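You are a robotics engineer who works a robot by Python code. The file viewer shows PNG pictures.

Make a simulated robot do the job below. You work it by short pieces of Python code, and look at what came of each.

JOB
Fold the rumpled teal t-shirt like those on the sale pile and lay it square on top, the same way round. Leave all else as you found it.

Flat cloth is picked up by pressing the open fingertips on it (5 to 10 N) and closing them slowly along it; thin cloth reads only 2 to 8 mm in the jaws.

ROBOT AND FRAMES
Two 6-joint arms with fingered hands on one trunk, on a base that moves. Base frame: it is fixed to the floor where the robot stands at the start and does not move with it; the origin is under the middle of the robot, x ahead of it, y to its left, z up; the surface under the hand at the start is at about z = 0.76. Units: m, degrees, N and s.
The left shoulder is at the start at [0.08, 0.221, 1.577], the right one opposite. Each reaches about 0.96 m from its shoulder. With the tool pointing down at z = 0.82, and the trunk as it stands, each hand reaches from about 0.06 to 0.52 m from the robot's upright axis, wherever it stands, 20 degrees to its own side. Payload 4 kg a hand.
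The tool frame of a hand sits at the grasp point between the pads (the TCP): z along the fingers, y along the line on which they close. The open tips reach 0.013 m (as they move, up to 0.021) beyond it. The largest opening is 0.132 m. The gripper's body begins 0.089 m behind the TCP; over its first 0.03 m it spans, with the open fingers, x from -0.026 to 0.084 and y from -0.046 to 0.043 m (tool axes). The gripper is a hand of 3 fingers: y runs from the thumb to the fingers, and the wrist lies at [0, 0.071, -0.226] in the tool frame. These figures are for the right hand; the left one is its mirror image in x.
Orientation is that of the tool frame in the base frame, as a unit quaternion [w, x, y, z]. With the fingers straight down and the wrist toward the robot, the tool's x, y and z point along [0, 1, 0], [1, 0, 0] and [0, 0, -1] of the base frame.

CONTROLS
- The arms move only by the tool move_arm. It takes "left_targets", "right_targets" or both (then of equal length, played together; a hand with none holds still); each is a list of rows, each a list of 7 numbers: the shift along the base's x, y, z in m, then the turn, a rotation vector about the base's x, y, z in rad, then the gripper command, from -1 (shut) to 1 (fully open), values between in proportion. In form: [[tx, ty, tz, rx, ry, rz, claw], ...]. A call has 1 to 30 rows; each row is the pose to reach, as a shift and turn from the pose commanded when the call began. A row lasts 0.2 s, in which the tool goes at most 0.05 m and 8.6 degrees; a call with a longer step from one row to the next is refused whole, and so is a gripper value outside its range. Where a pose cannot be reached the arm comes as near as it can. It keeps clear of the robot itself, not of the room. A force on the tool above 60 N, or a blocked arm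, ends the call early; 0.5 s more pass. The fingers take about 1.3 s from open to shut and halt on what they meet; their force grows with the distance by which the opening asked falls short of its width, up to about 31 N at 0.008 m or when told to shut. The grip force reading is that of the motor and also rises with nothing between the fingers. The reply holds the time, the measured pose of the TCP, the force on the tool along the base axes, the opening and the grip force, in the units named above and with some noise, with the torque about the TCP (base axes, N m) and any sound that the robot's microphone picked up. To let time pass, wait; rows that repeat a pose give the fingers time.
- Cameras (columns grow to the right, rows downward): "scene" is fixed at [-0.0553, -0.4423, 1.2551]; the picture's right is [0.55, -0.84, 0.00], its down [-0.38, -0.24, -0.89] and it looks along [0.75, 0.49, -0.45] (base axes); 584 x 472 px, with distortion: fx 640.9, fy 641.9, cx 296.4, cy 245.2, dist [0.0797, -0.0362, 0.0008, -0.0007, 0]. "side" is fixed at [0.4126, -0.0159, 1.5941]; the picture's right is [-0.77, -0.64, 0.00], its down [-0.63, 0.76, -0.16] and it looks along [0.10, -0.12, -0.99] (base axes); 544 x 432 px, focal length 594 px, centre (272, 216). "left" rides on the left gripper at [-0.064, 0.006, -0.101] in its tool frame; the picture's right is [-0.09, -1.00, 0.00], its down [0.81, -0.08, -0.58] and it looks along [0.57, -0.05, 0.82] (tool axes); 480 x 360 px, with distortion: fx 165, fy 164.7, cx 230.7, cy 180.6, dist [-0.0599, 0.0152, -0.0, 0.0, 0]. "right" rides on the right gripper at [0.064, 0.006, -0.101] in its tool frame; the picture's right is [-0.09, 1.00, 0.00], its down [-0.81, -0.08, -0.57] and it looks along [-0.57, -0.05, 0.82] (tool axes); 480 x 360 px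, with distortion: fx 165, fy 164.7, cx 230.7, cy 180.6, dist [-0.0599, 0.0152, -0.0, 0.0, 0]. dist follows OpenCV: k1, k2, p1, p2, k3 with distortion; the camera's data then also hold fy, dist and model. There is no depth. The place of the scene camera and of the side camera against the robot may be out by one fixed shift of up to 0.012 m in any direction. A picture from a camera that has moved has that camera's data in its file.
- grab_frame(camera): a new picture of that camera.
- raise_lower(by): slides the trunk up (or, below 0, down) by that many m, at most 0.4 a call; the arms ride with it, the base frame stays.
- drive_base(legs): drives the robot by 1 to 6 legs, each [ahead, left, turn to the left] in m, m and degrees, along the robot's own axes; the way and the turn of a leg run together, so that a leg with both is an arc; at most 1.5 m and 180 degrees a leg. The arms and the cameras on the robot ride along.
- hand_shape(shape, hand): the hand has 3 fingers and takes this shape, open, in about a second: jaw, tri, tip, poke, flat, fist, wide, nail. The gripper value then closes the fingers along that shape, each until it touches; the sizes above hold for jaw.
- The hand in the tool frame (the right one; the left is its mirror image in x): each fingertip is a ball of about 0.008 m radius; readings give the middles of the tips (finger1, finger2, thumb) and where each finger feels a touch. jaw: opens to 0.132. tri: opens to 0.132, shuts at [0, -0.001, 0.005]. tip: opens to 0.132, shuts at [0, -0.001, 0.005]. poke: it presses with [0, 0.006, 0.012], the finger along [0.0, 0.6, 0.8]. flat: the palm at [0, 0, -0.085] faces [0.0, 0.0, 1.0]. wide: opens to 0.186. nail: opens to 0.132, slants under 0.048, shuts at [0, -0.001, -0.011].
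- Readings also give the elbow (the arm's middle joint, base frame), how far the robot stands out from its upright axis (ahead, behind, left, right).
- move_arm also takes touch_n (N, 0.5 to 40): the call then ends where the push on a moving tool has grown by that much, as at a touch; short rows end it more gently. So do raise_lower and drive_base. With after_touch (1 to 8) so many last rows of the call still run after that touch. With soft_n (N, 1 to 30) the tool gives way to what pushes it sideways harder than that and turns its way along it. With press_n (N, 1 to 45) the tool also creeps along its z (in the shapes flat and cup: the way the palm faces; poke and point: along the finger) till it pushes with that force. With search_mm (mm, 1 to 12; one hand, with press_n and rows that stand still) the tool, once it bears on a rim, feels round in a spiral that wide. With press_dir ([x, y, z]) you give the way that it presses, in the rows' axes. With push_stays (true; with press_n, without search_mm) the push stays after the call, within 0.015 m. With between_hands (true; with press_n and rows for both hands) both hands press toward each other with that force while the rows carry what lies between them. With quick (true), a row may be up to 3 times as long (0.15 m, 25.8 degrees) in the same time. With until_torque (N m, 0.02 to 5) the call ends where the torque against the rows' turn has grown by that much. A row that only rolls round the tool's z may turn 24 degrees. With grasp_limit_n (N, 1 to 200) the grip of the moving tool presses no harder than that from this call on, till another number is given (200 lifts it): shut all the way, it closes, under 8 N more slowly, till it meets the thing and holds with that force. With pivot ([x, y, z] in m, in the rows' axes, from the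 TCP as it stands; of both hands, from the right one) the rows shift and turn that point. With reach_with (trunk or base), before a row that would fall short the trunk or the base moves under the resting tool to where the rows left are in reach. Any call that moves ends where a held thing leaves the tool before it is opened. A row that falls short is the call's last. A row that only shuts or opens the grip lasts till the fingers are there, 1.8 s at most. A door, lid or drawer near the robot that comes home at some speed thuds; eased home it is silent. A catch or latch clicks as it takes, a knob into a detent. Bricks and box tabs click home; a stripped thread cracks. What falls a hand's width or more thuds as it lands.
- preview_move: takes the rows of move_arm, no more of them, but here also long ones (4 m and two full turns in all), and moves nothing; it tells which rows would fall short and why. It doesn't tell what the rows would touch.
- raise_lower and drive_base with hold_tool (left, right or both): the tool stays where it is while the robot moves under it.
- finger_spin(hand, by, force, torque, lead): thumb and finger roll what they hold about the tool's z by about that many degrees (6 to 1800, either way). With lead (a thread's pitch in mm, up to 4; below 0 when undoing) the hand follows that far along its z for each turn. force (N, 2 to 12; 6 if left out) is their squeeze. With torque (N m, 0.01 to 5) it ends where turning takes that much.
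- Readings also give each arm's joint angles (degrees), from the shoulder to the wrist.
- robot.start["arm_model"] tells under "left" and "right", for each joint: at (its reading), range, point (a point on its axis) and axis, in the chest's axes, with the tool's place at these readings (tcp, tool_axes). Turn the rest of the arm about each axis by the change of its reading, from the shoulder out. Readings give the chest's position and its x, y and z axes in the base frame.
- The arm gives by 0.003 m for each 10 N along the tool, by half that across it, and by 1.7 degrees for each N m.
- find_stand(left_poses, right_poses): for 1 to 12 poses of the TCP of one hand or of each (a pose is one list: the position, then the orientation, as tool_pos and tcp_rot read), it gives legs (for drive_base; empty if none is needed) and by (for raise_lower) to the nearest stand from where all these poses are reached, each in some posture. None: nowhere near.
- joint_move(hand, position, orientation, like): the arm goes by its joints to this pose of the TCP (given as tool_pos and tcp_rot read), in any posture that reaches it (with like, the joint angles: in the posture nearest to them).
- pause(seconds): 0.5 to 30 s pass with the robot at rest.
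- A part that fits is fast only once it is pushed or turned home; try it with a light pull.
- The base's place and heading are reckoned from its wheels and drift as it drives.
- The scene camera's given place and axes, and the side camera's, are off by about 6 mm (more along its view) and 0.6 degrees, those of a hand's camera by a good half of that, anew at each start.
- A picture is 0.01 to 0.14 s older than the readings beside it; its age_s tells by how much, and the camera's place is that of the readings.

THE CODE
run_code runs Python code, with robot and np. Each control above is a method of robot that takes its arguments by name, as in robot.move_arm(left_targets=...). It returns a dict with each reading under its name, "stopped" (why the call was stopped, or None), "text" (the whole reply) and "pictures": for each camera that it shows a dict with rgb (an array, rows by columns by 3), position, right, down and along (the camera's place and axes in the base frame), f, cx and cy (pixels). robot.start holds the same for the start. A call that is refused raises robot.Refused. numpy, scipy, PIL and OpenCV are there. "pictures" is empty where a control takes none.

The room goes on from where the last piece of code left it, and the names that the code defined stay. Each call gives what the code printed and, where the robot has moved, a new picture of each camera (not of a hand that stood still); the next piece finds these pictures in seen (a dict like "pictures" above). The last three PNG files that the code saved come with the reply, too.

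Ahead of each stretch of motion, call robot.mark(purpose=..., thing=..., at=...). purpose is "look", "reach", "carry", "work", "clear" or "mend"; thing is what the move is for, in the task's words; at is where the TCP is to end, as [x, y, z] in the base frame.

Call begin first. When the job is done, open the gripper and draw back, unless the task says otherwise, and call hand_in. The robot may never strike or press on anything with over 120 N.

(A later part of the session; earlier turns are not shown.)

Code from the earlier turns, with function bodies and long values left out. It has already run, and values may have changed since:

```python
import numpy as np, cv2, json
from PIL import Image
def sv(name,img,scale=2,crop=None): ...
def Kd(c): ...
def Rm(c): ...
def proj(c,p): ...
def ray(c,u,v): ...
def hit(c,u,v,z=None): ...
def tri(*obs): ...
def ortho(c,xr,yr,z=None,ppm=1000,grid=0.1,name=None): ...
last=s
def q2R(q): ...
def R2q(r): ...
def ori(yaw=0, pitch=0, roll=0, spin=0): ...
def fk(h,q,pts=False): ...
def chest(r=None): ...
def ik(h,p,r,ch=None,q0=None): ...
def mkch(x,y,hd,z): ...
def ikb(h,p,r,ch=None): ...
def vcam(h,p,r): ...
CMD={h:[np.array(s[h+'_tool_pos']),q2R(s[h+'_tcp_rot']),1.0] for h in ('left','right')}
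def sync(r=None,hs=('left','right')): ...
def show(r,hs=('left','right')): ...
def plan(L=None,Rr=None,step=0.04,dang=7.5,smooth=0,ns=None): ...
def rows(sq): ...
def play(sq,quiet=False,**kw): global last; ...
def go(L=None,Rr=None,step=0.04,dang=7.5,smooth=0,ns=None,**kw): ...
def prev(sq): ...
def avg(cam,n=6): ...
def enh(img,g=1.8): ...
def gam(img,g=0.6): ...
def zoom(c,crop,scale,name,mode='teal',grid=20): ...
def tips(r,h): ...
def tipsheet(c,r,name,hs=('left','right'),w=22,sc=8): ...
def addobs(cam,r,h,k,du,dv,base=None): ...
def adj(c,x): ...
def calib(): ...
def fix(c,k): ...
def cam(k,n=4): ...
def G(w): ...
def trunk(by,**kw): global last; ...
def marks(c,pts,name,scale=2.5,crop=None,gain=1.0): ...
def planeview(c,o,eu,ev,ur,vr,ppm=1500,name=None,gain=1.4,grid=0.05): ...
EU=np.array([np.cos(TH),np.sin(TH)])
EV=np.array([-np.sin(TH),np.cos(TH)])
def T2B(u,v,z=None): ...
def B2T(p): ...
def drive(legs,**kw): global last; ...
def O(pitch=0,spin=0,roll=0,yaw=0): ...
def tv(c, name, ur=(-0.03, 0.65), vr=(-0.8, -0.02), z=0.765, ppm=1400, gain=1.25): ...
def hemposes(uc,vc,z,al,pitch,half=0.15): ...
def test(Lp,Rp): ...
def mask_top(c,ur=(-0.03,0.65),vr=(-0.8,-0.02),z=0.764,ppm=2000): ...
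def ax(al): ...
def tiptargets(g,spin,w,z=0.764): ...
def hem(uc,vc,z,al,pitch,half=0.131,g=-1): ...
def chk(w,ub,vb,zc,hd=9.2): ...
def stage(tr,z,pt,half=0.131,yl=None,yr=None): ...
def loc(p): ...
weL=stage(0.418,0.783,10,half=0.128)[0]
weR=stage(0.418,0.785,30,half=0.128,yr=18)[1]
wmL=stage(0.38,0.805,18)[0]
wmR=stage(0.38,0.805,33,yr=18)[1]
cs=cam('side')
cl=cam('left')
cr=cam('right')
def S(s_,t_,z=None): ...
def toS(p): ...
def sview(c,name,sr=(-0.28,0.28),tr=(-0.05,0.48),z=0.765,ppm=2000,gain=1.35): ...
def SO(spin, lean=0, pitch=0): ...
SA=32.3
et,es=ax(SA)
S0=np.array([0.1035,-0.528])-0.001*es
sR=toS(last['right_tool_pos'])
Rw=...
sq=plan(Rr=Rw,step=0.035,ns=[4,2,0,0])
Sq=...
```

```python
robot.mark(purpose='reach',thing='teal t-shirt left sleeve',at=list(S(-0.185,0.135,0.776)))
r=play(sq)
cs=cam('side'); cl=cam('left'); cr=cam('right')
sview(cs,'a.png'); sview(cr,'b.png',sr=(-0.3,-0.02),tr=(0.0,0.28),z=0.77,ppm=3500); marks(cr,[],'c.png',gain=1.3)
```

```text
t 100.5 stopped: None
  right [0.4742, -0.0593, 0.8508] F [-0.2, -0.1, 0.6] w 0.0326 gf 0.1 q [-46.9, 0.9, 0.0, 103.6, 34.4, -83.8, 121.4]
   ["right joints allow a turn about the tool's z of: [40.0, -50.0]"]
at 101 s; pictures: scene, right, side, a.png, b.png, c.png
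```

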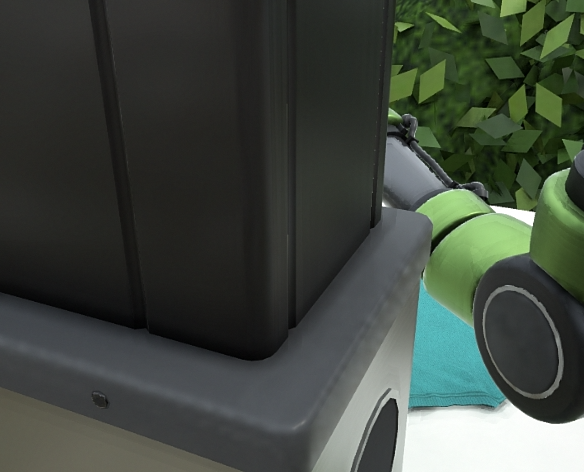

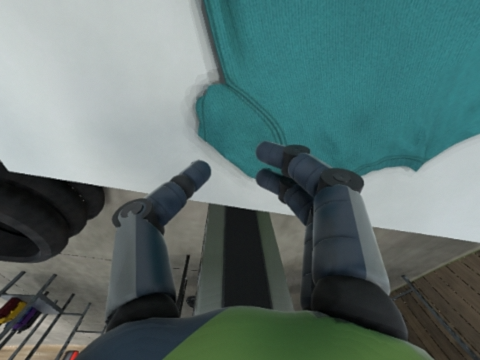

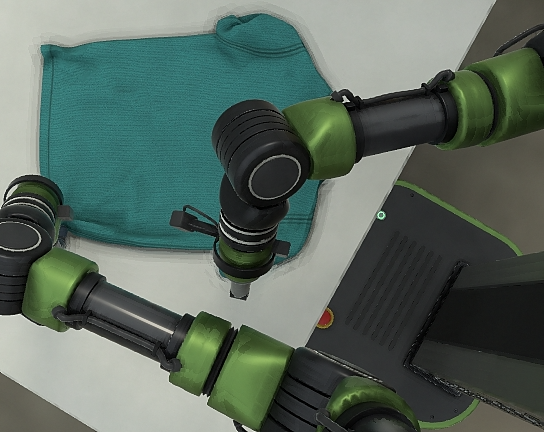

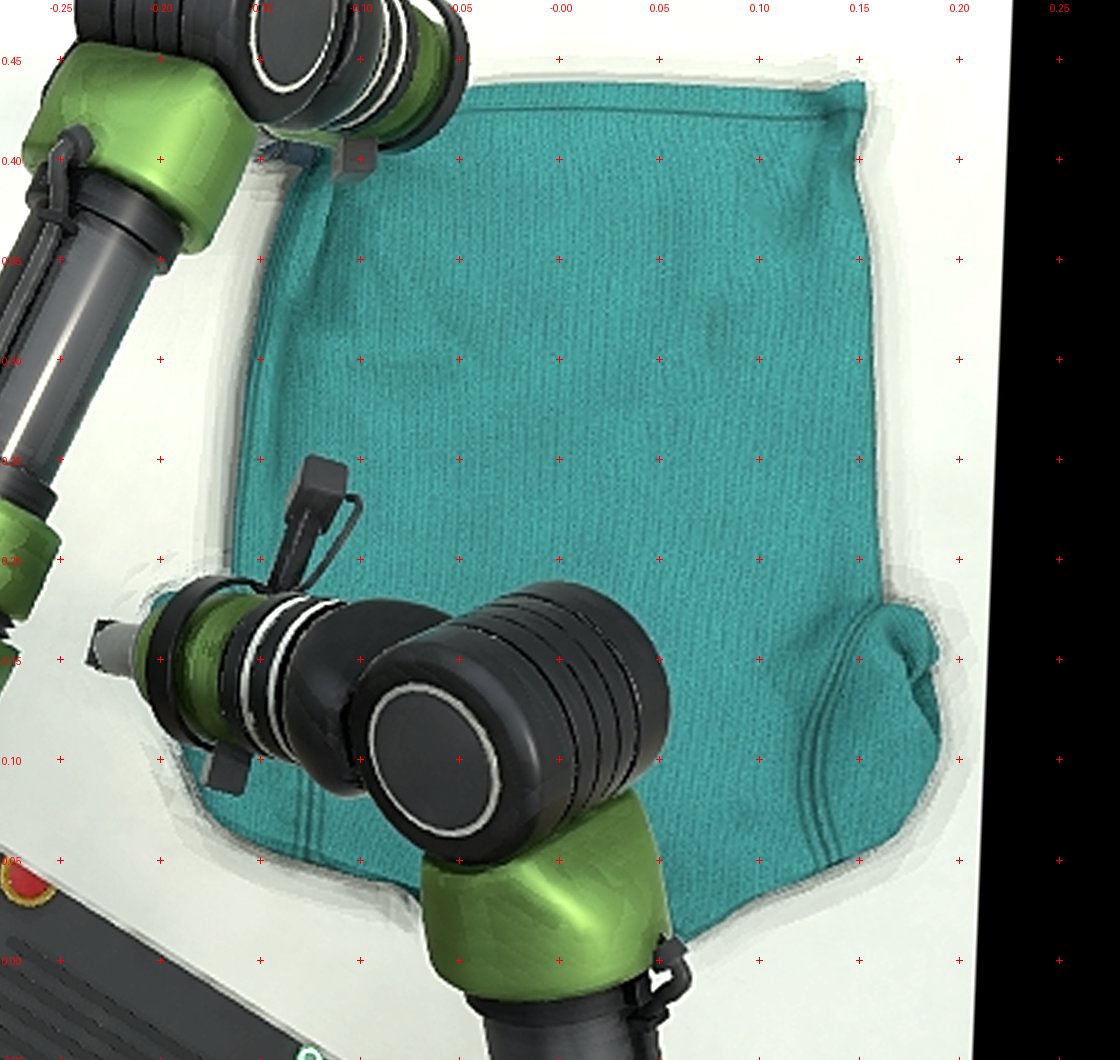

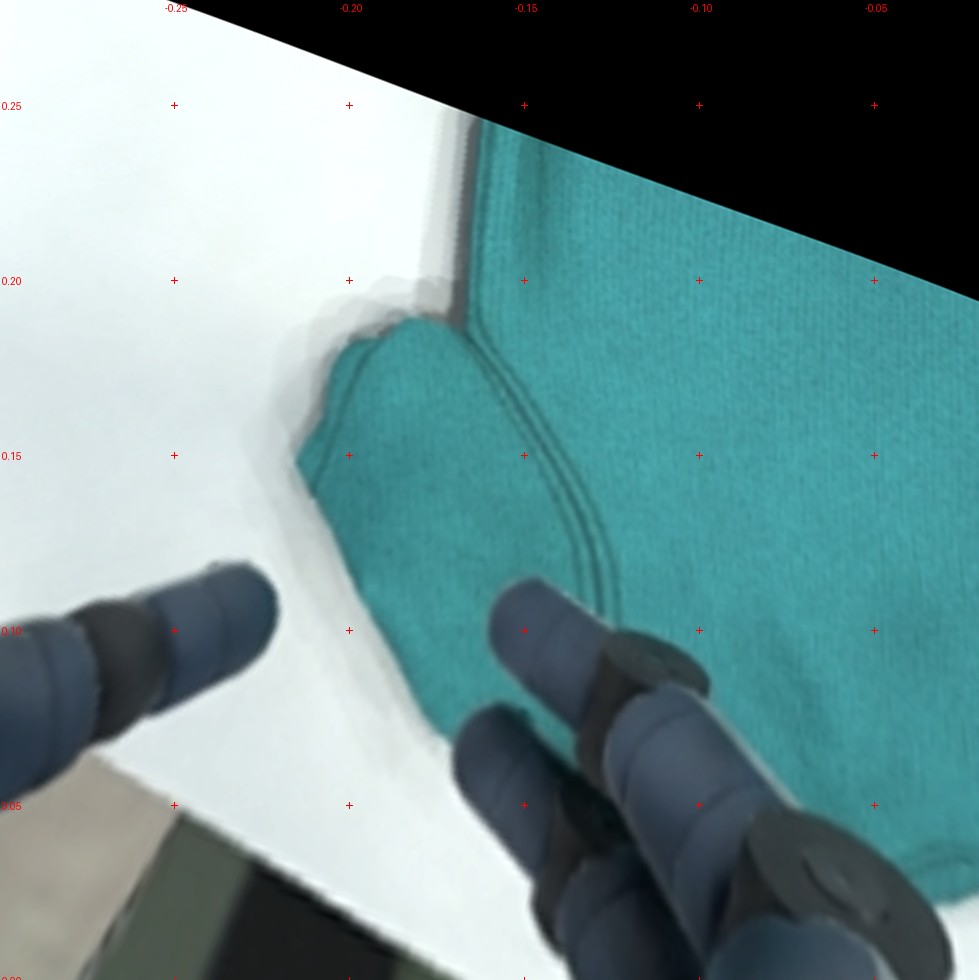

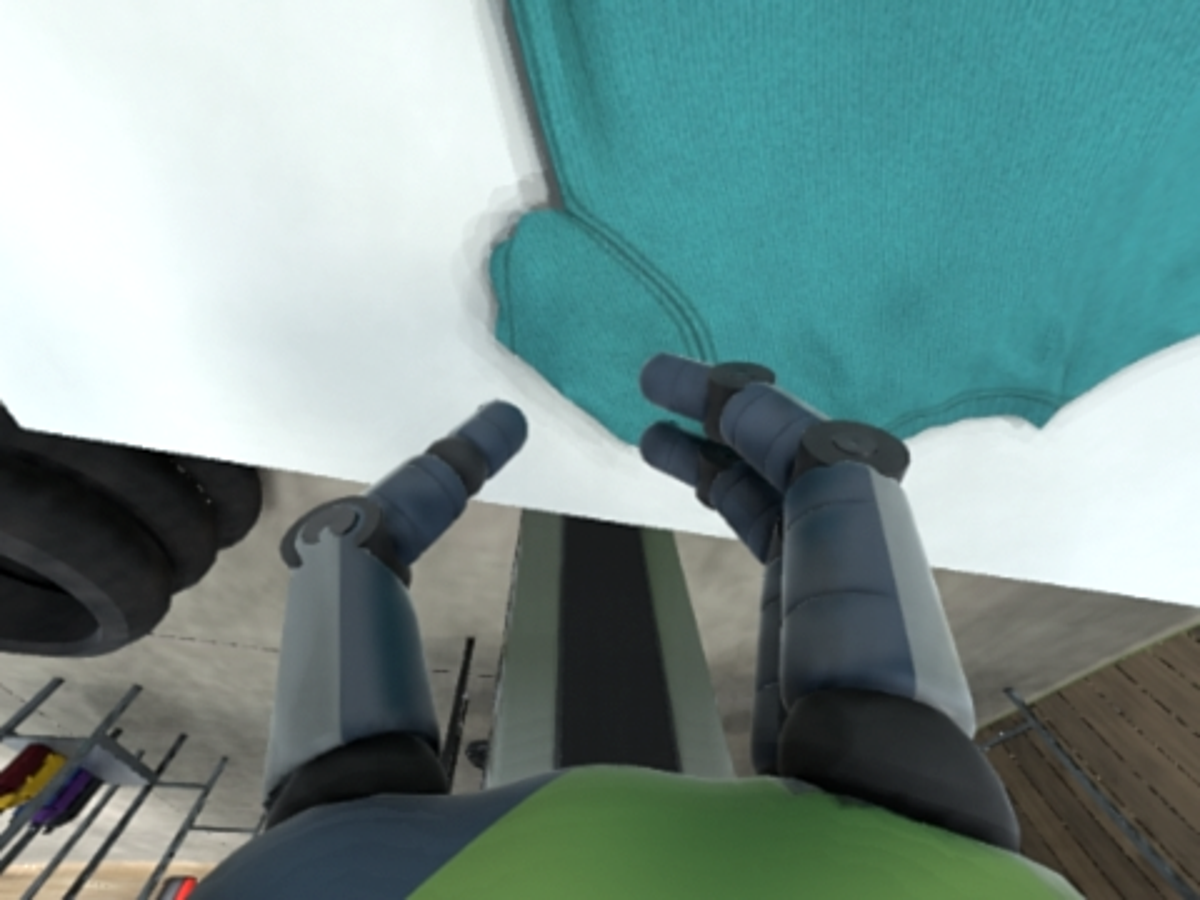

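```python
robot.mark(purpose='reach',thing='teal t-shirt left sleeve',at=list(S(-0.186,0.13,0.776)))
r=go(Rr=[(S(-0.186,0.13,0.781),SO(-102),G(0.028))],step=0.02)
robot.mark(purpose='work',thing='teal t-shirt left sleeve: pinch',at=list(S(-0.186,0.13,0.774)))
r=go(Rr=[(None,None,None),(None,None,-1),(None,None,-1)],ns=[1,5,2],press_n=6)
cr=cam('right'); marks(cr,[],'a.png',4,(110,40,370,260),gain=1.4)
def arc(s0,s1,h,z0,z1,n):
    ph=np.linspace(0,np.pi,n+1)[1:]
    f=(1-np.cos(ph))/2
    return [(s0+(s1-s0)*k,z0+(z1-z0)*k+h*np.sin(p),k) for p,k in zip(ph,f)]
sL=toS(CMD['left'][0]); sR=toS(CMD['right'][0]); print(sL,sR)
n=14
aL=arc(sL[0],-0.05,0.03,CMD['left'][0][2],0.789,n); aR=arc(sR[0],-0.026,0.06,CMD['right'][0][2],0.787,n)
sq={'left':[(S(a,sL[1],z),SO(88,30*k,10),-1) for a,z,k in aL],'right':[(S(a,sR[1],z),SO(-102+6*k,22*k,10*k),-1) for a,z,k in aR]}
prev(sq)
```

```text
t 102.3 stopped: None
  right [0.466, -0.0606, 0.7815] F [-0.4, 0.2, 0.6] w 0.0272 gf 0.0 q [-47.6, 0.5, 0.0, 92.5, 36.2, -75.7, 113.0]
   ["right joints allow a turn about the tool's z of: [50.0, -70.0]"]
  [right off by 0.0075]
t 105.1 stopped: None
  right [0.4678, -0.06, 0.7736] F [1.0, -0.9, 6.1] w 0.0092 gf 31.0 q [-47.6, 0.6, 0.0, 91.1, 36.4, -74.6, 112.2]
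   ["right joints allow a turn about the tool's z of: [50.0, -70.0]"]
[-0.12676941  0.4114376 ] [-0.1862927  0.1314662]
14 rows; every row is in reach
left fingertips at the last pose, as now bent (base frame): [[0.771, 0.04, 0.791], [0.753, 0.025, 0.787], [0.769, 0.024, 0.786]]
right fingertips at the last pose, as now bent (base frame): [[0.588, -0.176, 0.782], [0.569, -0.19, 0.779], [0.572, -0.176, 0.787]]
at 105 s; pictures: scene, right, side, a.png
```

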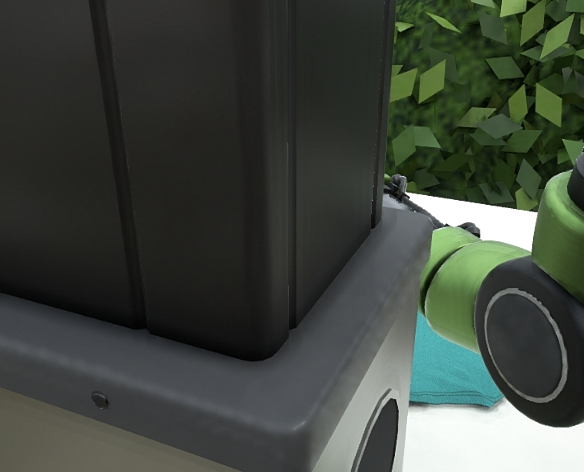

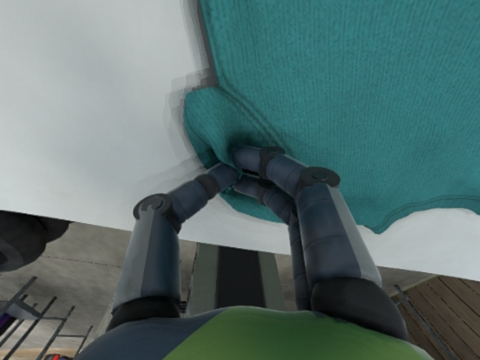

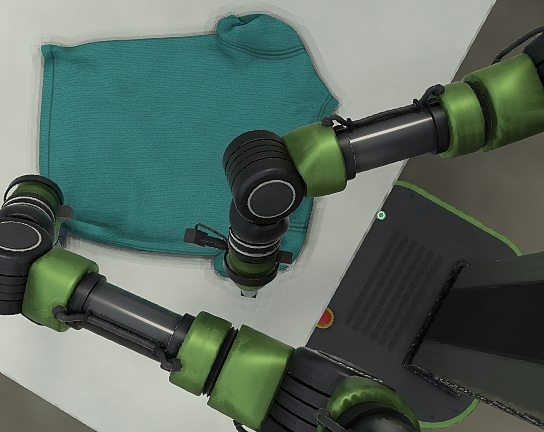

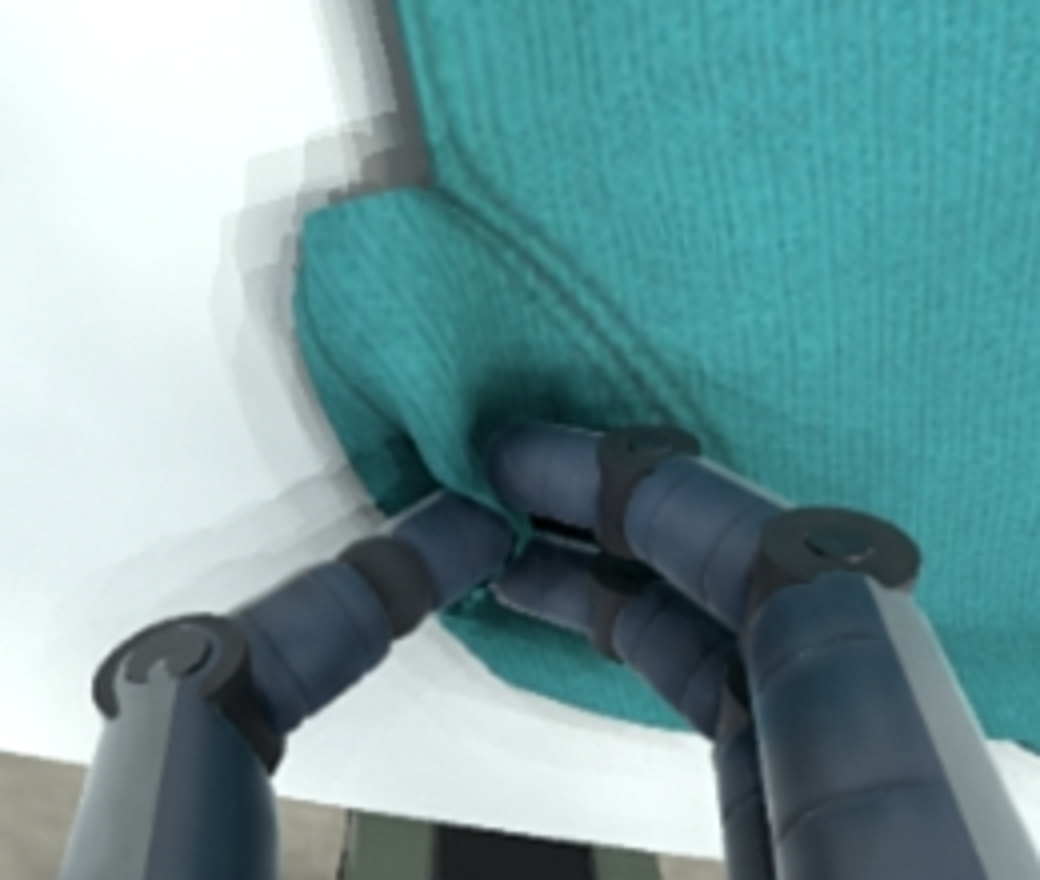

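```python
robot.mark(purpose='work',thing='teal t-shirt: fold the left side in',at=list(sq['right'][-1][0]))
r=play(sq)
cs=cam('side'); cl=cam('left'); cr=cam('right')
sview(cs,'a.png'); marks(cl,[],'b.png',gain=1.4); marks(cr,[],'c.png',gain=1.4)
```

```text
t 108.7 stopped: None
  left [0.7659, 0.0271, 0.7882] F [-0.5, 0.0, 0.1] w 0.0073 gf 31.0 q [-12.2, 28.8, 0.0, 54.9, 0.9, -70.2, 132.5]
  right [0.574, -0.1795, 0.7832] F [0.4, 0.4, -0.8] w 0.0088 gf 30.8 q [-10.6, -0.3, 0.0, 86.1, 61.6, -99.3, 71.5]
   ["left joints allow a turn about the tool's z of: [50.0, -30.0]", "right joints allow a turn about the tool's z of: [90.0, -30.0]"]
at 109 s; pictures: scene, right, left, side, a.png, b.png, c.png
```

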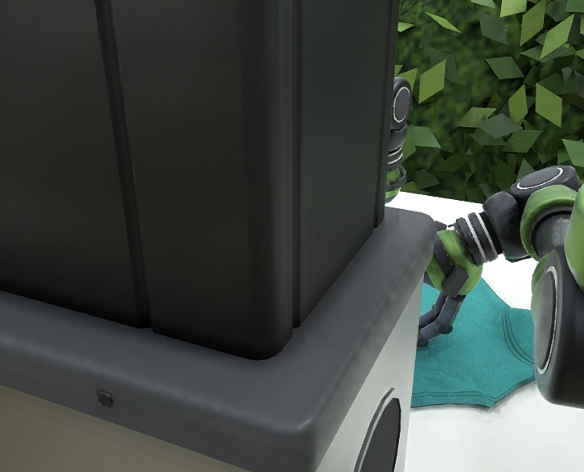

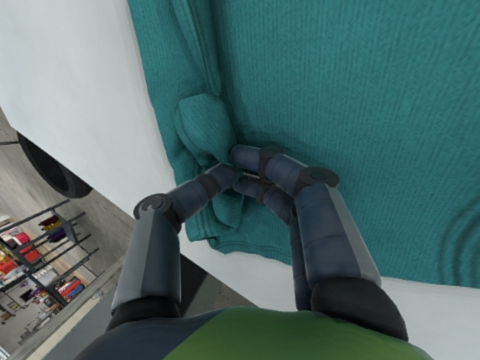

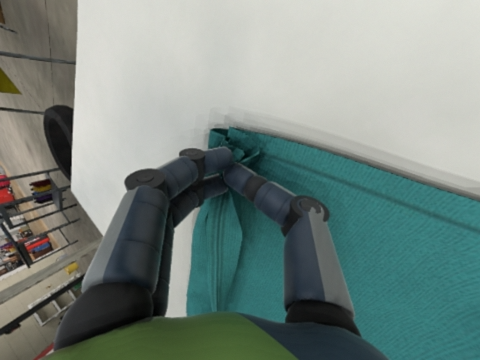

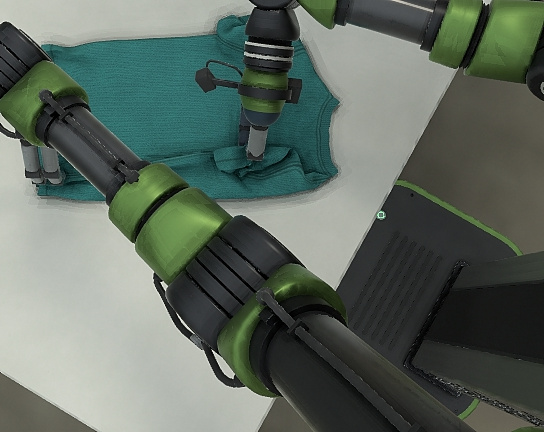

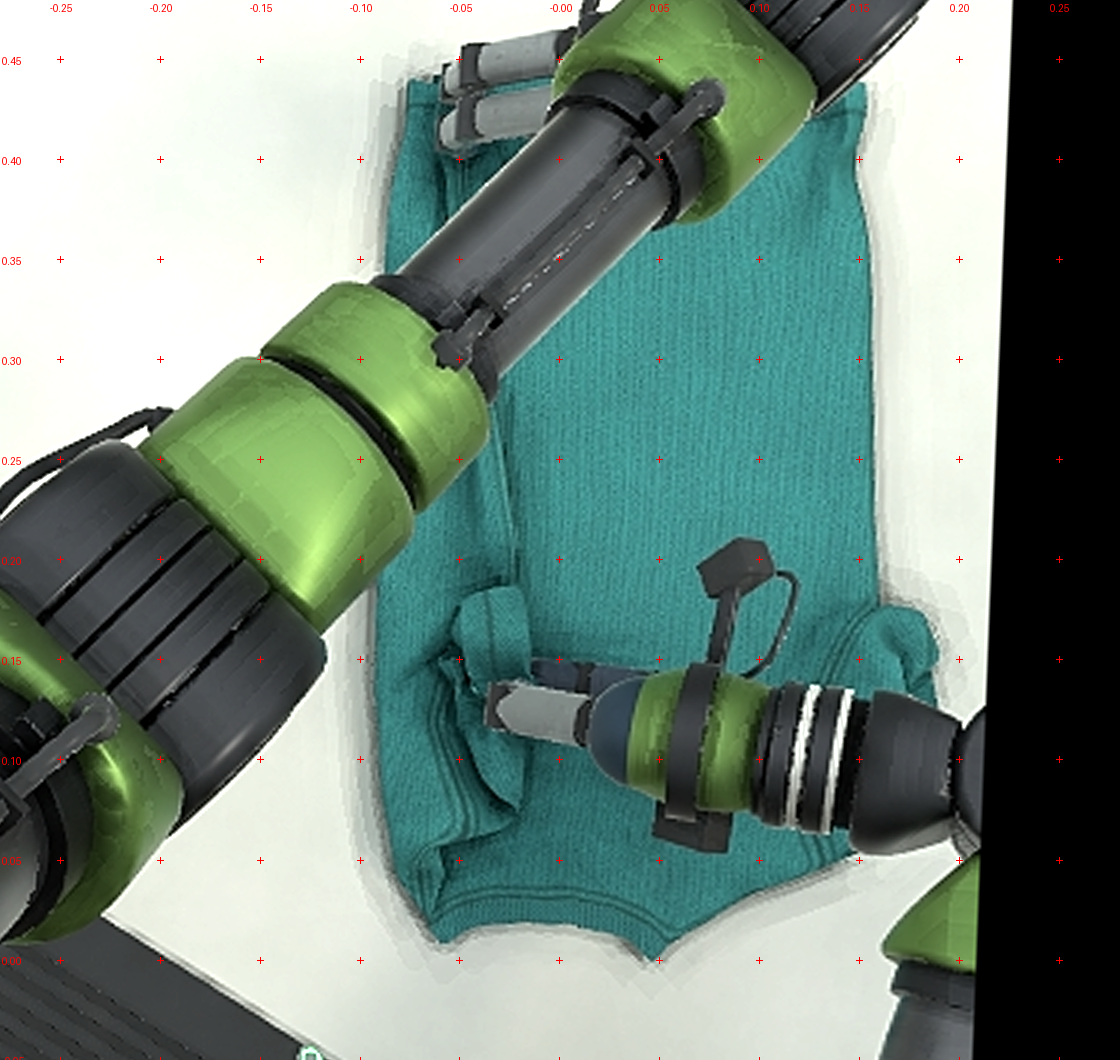

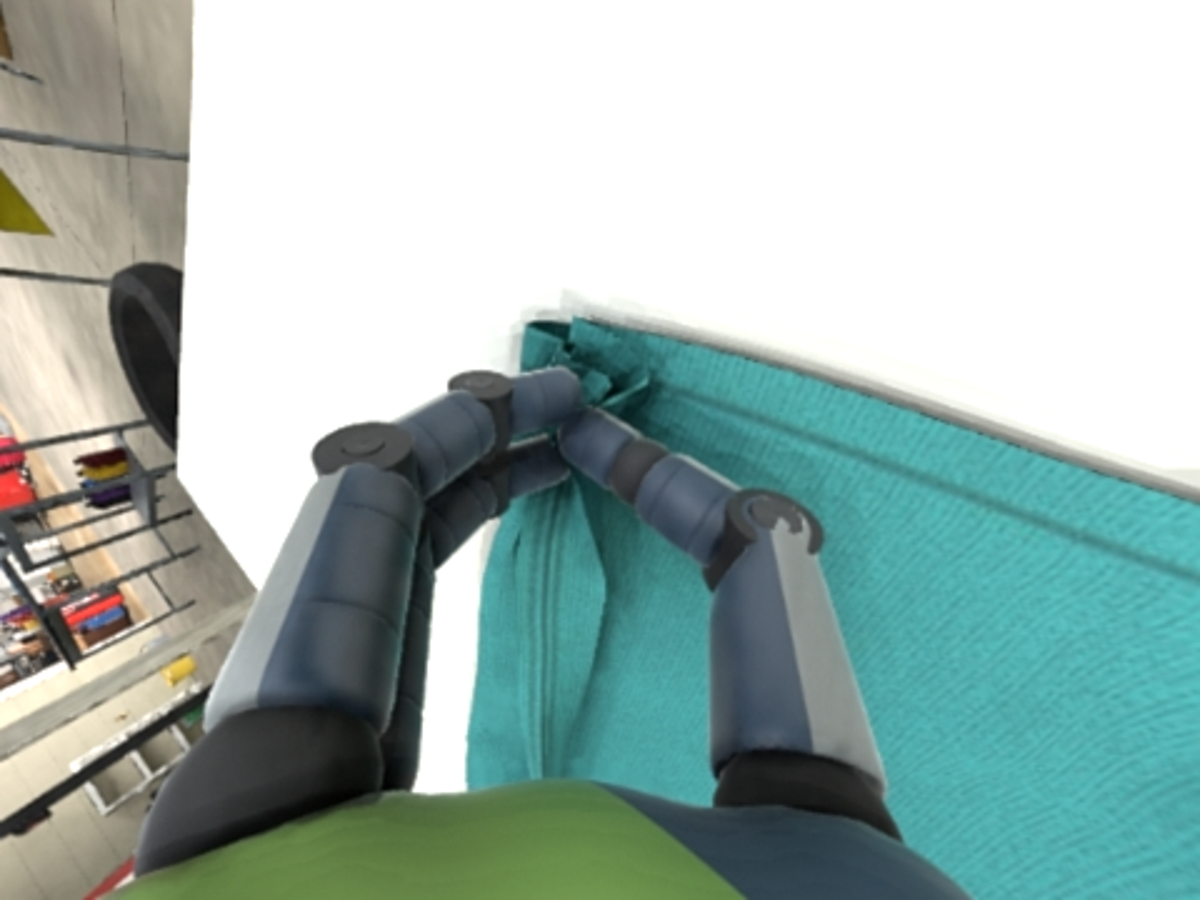

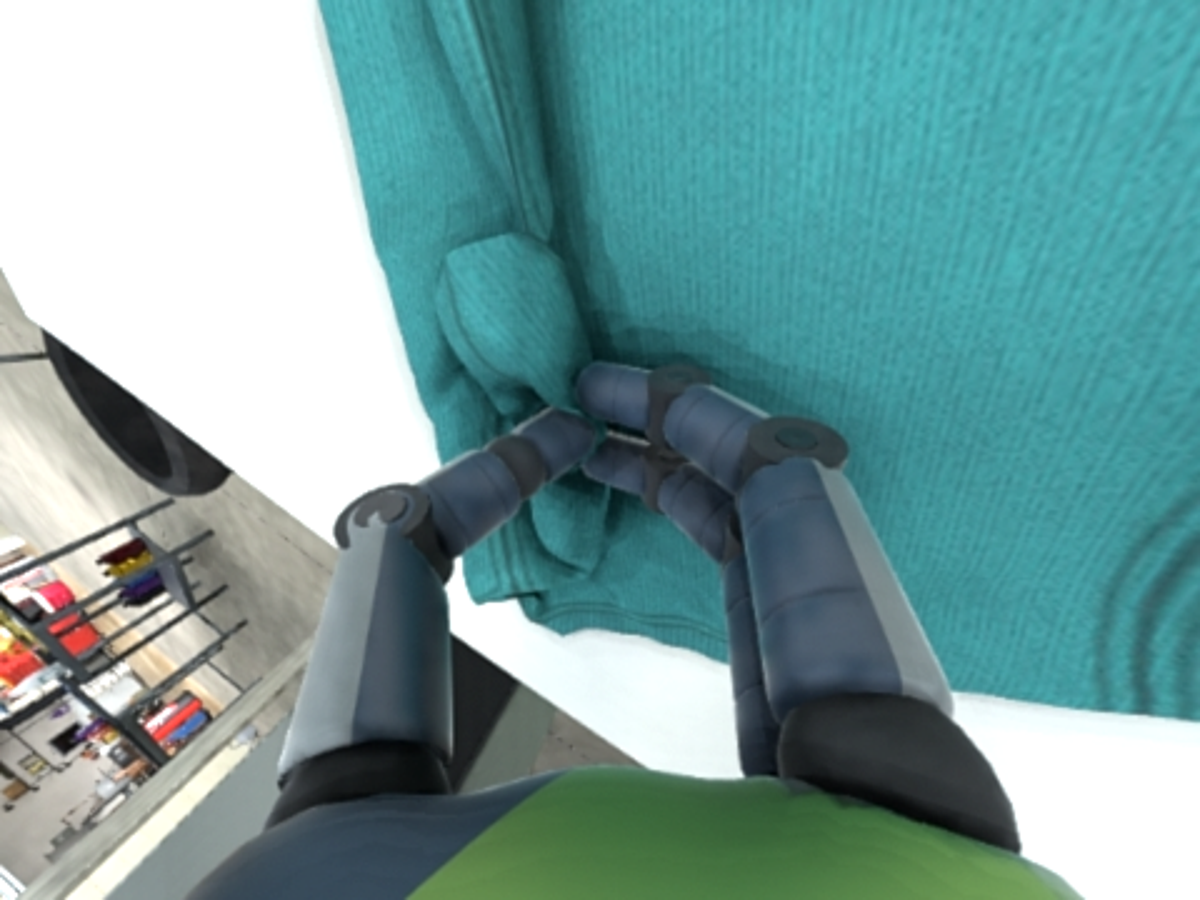

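```python
robot.mark(purpose='clear',thing='teal t-shirt',at=list(S(0.10,0.13,0.87)))
tL=toS(CMD['left'][0])[1]; tR=toS(CMD['right'][0])[1]
Lw=[(S(-0.042,tL,0.785),SO(88,25,10),G(0.024)),(S(-0.005,tL,0.787),SO(88,15,10),G(0.028)),(S(0.02,tL-0.01,0.85),SO(88,0,12),G(0.028))]
Rw=[(S(-0.016,tR,0.783),SO(-96,20,10),G(0.024)),(S(0.03,tR,0.786),SO(-96,12,8),G(0.028)),(S(0.10,tR,0.86),SO(-100,0,5),G(0.03))]
sq=plan(L=Lw,Rr=Rw,step=0.025,ns=[4,4,3]); prev(sq)
r=play(sq)
cs=cam('side'); cl=cam('left'); cr=cam('right')
sview(cs,'a.png'); sview(cl,'b.png',z=0.768); sview(cr,'c.png',z=0.768)
```

```text
13 rows; every row is in reach
left fingertips at the last pose, as now bent (base frame): [[0.811, -0.019, 0.85], [0.793, -0.034, 0.844], [0.809, -0.035, 0.849]]
right fingertips at the last pose, as now bent (base frame): [[0.673, -0.271, 0.857], [0.653, -0.284, 0.855], [0.657, -0.268, 0.858]]
t 111.7 stopped: None
  left [0.8076, -0.0327, 0.8497] F [-0.2, 0.5, -0.9] w 0.0274 gf 0.1 q [-9.5, 19.1, 0.0, 79.1, 24.8, -64.7, 122.4]
  right [0.6593, -0.2722, 0.8586] F [-0.6, -0.7, 0.6] w 0.0284 gf 0.0 q [-4.7, 3.5, 0.0, 101.8, 43.1, -109.5, 82.9]
   ["left joints allow a turn about the tool's z of: [310.0, -40.0]", "right joints allow a turn about the tool's z of: [90.0, -10.0]"]
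at 112 s; pictures: scene, right, left, side, a.png, b.png, c.png
```

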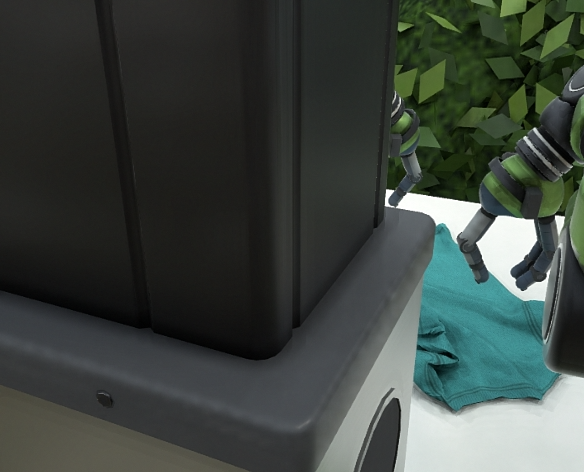

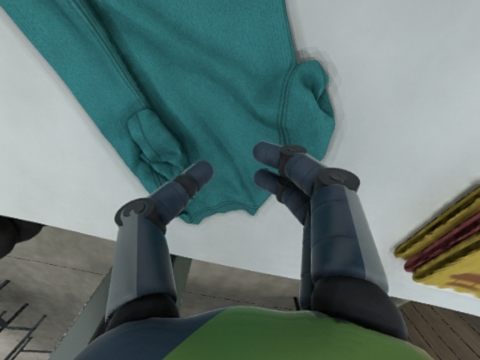

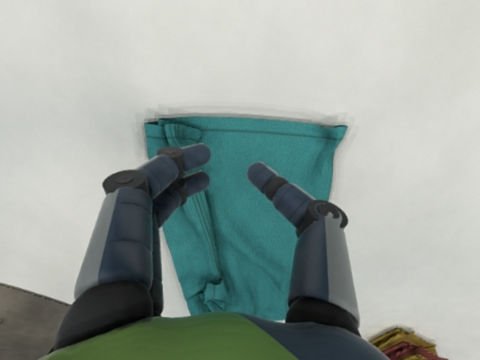

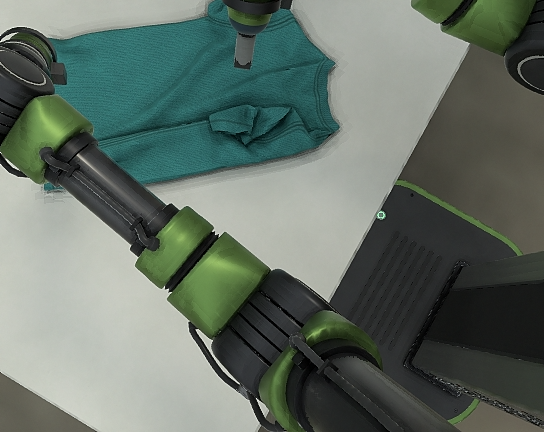

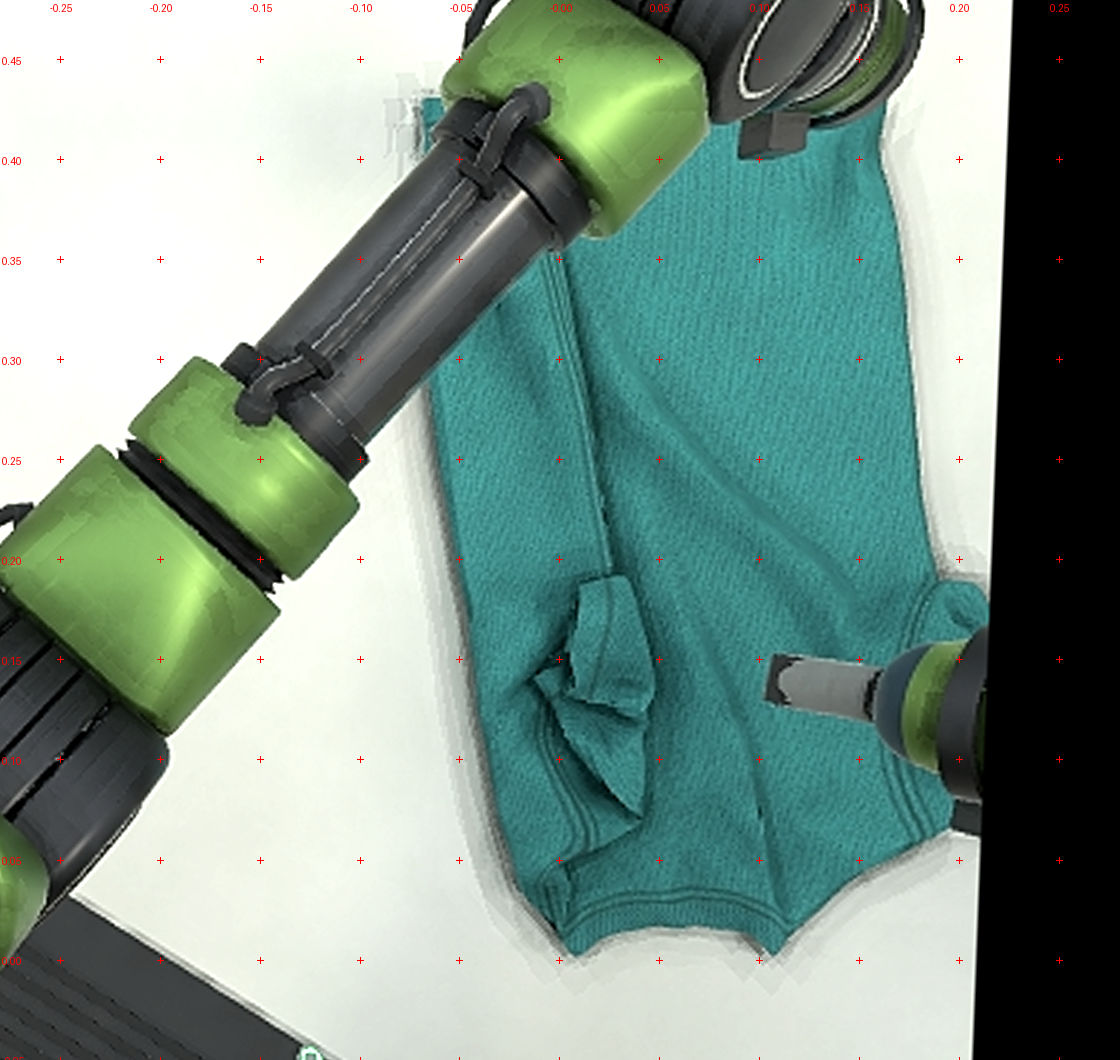

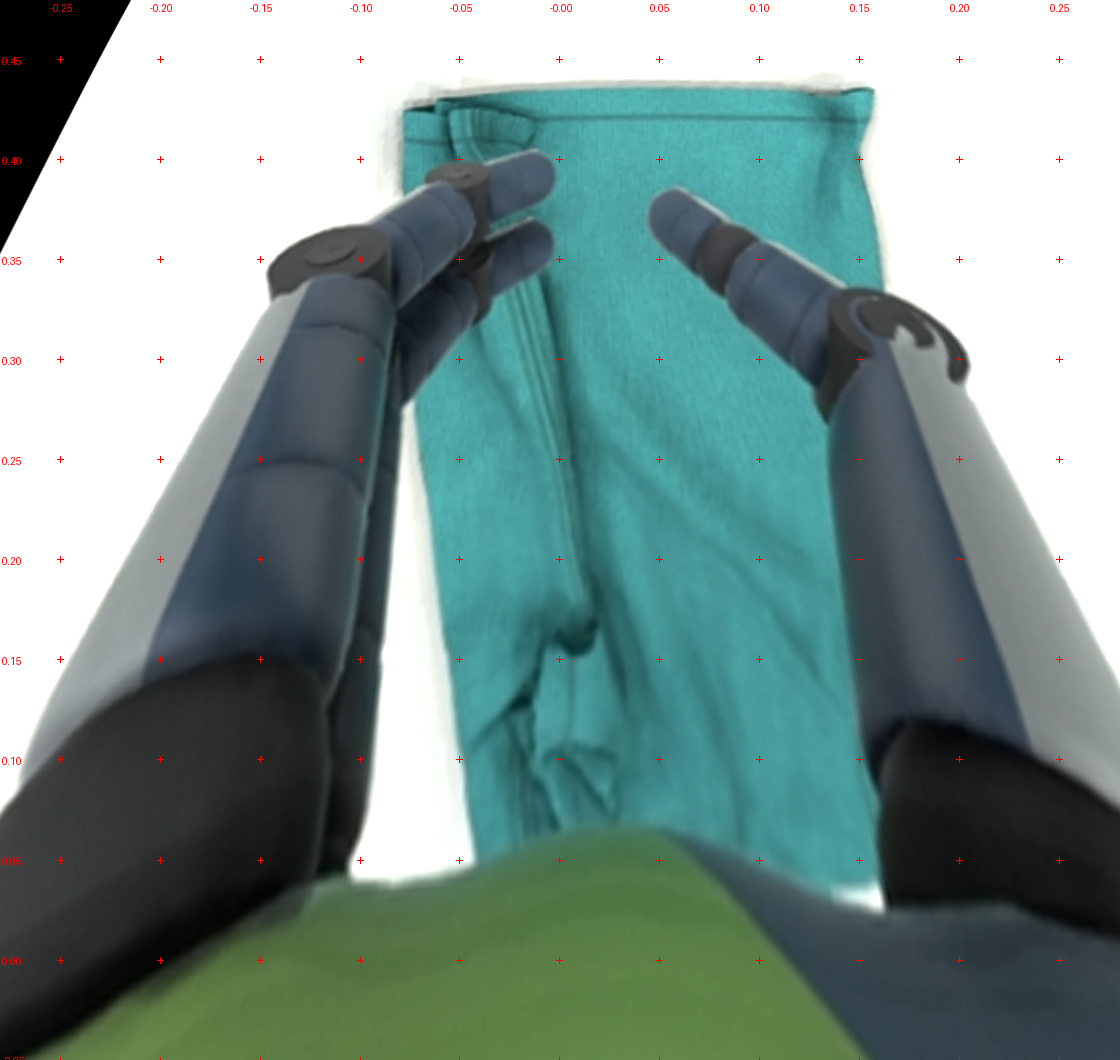

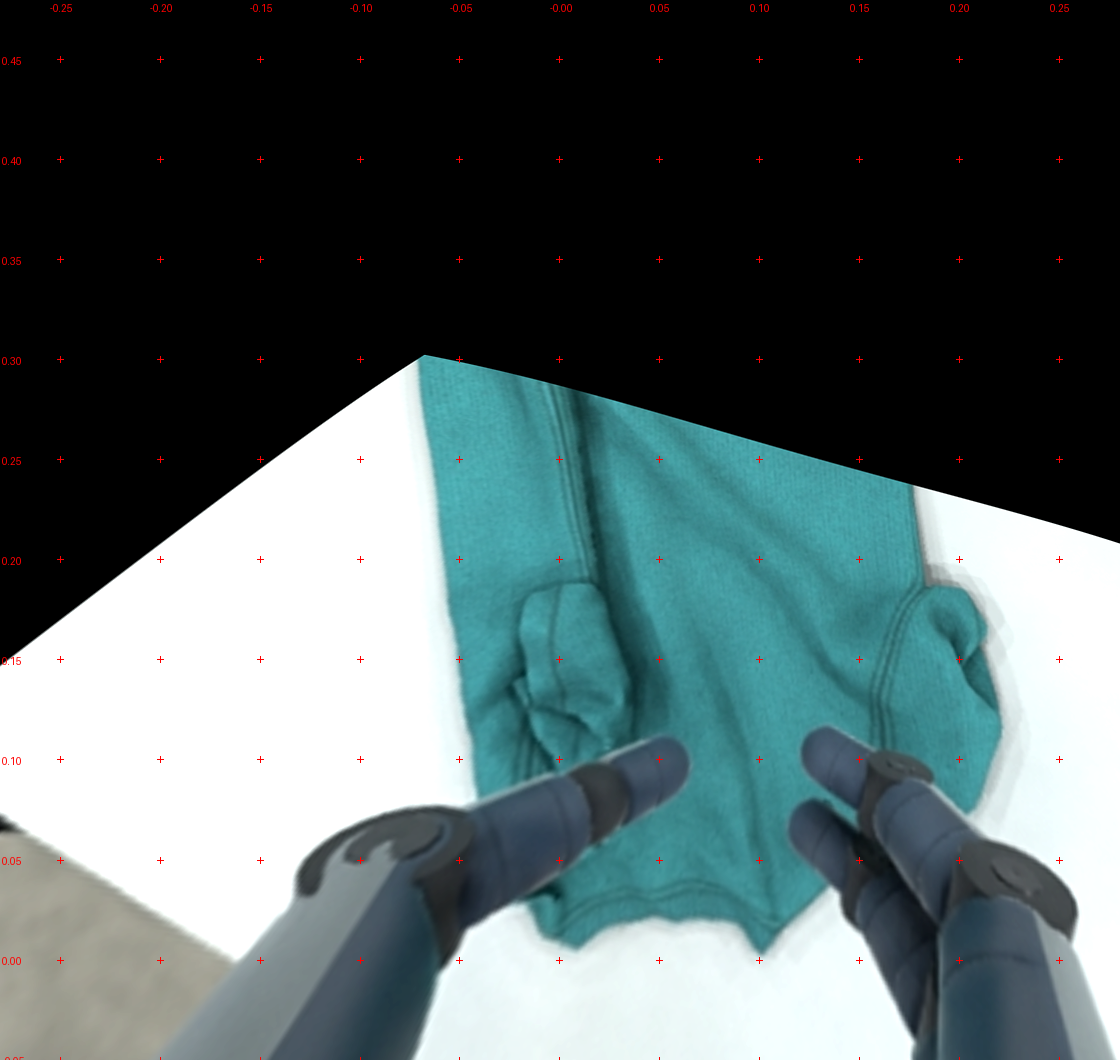

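```python
def sheet(cs_,name,**kw):
    A=[np.array(sview(c,None,**kw)) for c in cs_]; Image.fromarray(np.hstack(A)).save(name)
sheet([cs,cr,cl],'a.png',sr=(-0.06,0.08),tr=(0.0,0.24),z=0.78,ppm=4000,gain=1.6)
def sweep(ca,cb,sr,tr,zs,ppm=1000,win=11):
    e1=np.r_[es[0]*EU+es[1]*EV,0]; e2=np.r_[et[0]*EU+et[1]*EV,0]; sc=[]
    for z in zs:
        im=[np.array(planeview(c,S(0,0,z),e1,e2,sr,tr,ppm=ppm,gain=1,grid=0))[...,1].astype(np.float32) for c in (ca,cb)]
        im=[cv2.GaussianBlur(i,(0,0),1.3) for i in im]
        f=lambda x: cv2.GaussianBlur(x,(0,0),win/2.5)
        a,b=[i-f(i) for i in im]
        sc.append(f(a*b)/np.sqrt(f(a*a)*f(b*b)+4))
    sc=np.array(sc); return np.array(zs)[sc.argmax(0)],sc.max(0)
import matplotlib; matplotlib.use('Agg'); import matplotlib.pyplot as plt
zs=np.arange(0.755,0.805,0.001)
Z,Q=sweep(cs,cr,(-0.09,0.2),(0.0,0.3),zs)
plt.figure(figsize=(9,8)); plt.imshow(np.where(Q>0.55,Z,np.nan),extent=(-0.09,0.2,0,0.3),cmap='turbo'); plt.colorbar(); plt.savefig('b.png',dpi=100); plt.close()
```

```text
Traceback (most recent call last):
  File "code45", line 14, in <module>
    import matplotlib; matplotlib.use('Agg'); import matplotlib.pyplot as plt
    ^^^^^^^^^^^^^^^^^
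ModuleNotFoundError: No module named 'matplotlib'
at 112 s; pictures: a.png
```

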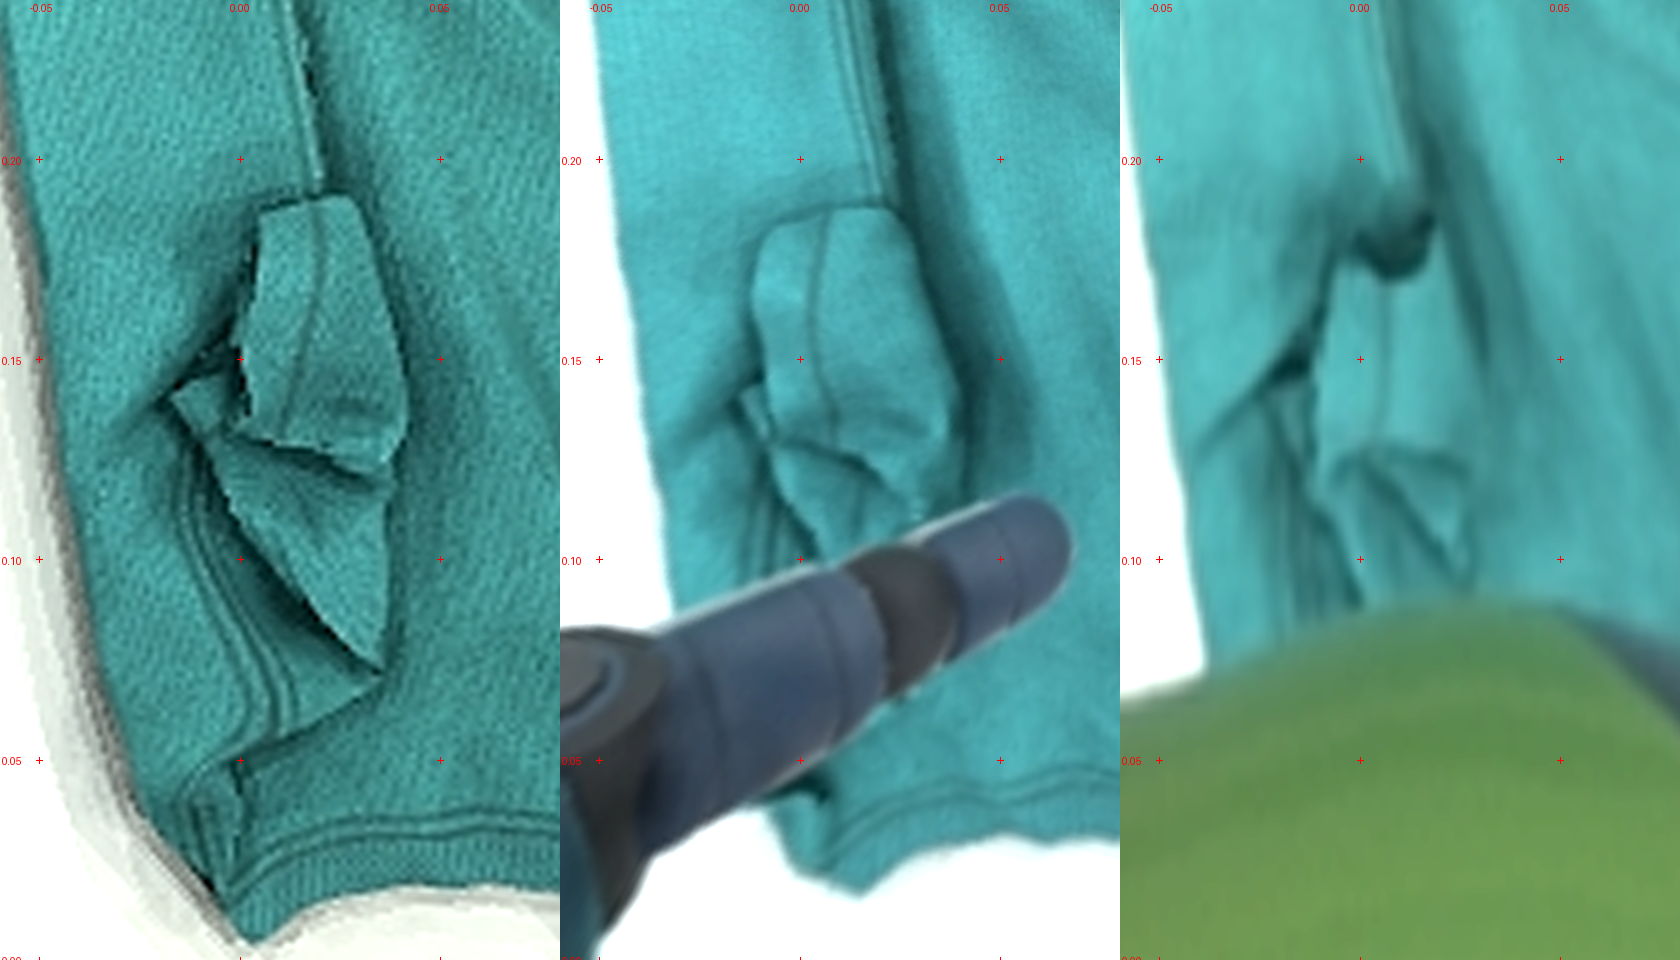

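```python
def triS(z,*obs):
    p,e=tri(*[(c,*proj(c,S(a,b,z))[0]) for c,a,b in obs]); return np.r_[toS(p),p[2]].round(4),e
px=lambda x,y,k: (-0.06+(x-560*k)/4000,0.24-y/4000)
for nm,a,b in (('hemline top',(320,198),(832,210)),('hemline low',(287,425),(838,440)),('corner',(170,392),(738,395)),('edge mid',(241,330),(752,290)),('seam',(312,130),(868,130)),('neck',(255,945),(860,895)),('armhole',(185,500),(765,505))):
    print(nm,triS(0.78,(cs,*px(*a,0)),(cr,*px(*b,1))))
print('left cam',triS(0.78,(cs,*px(287,425,0)),(cl,*px(1380,455,2))))
```

```text
hemline top (array([0.0157, 0.1882, 0.7932]), [0.0012, 0.0012])
hemline low (array([0.0111, 0.1324, 0.7835]), [0.0014, 0.0014])
corner (array([-0.0169,  0.1414,  0.7783]), [0.0006, 0.0006])
edge mid (array([-0.0038,  0.1627,  0.7908]), [0.0057, 0.0057])
seam (array([0.0176, 0.2074, 0.7812]), [0.0, 0.0])
neck (array([0.0075, 0.0026, 0.7656]), [0.001, 0.001])
armhole (array([-0.012 ,  0.1136,  0.7758]), [0.0015, 0.0015])
left cam (array([0.0075, 0.1341, 0.7856]), [0.0024, 0.0024])
at 112 s; pictures: none, as the robot has not moved
```

```python
S0=S(0.057,0.003); SA=SA+7.2; et,es=ax(SA); print(S0,SA)
sview(cr,'a.png',sr=(-0.12,0.24),tr=(-0.03,0.3),z=0.772,ppm=3000,gain=1.5)
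sview(cl,'b.png',sr=(-0.12,0.24),tr=(0.2,0.48),z=0.765,ppm=3000,gain=1.4)
sview(cs,'c.png',sr=(-0.14,0.22),tr=(-0.03,0.48),z=0.765,ppm=2200,gain=1.4)
print([ik('left',S(s_,0.41,z),SO(90,ln,pt)) for s_,z,ln,pt in ((0.135,0.773,0,0),(0.135,0.773,0,10),(0.06,0.789,-30,10))])
print([ik('right',S(s_,0.12,z),SO(sp,ln,pt)) for s_,z,sp,ln,pt in ((0.165,0.773,-95,0,0),(0.165,0.773,-110,0,0),(0.03,0.789,-100,-30,0))])
```

```text
[ 0.13595952 -0.57373161] 39.5
[(array([-14.,  51.,   0.,  12.,  43., -32., 113.]), 25.5), (array([-17.,  50.,   0.,  12.,  34., -25., 117.]), 13.0), (array([ -4.,  19.,   0.,  58.,  75., -41.,  82.]), 0.0)]
[(array([   3.,   20.,    0.,   65.,   32., -110.,   56.]), 0.0), (array([   5.,   18.,    0.,   69.,   37., -103.,   68.]), 0.0), (array([-26.,  -2.,   0.,  97.,  11., -91.,  85.]), 0.0)]
at 112 s; pictures: a.png, b.png, c.png
```

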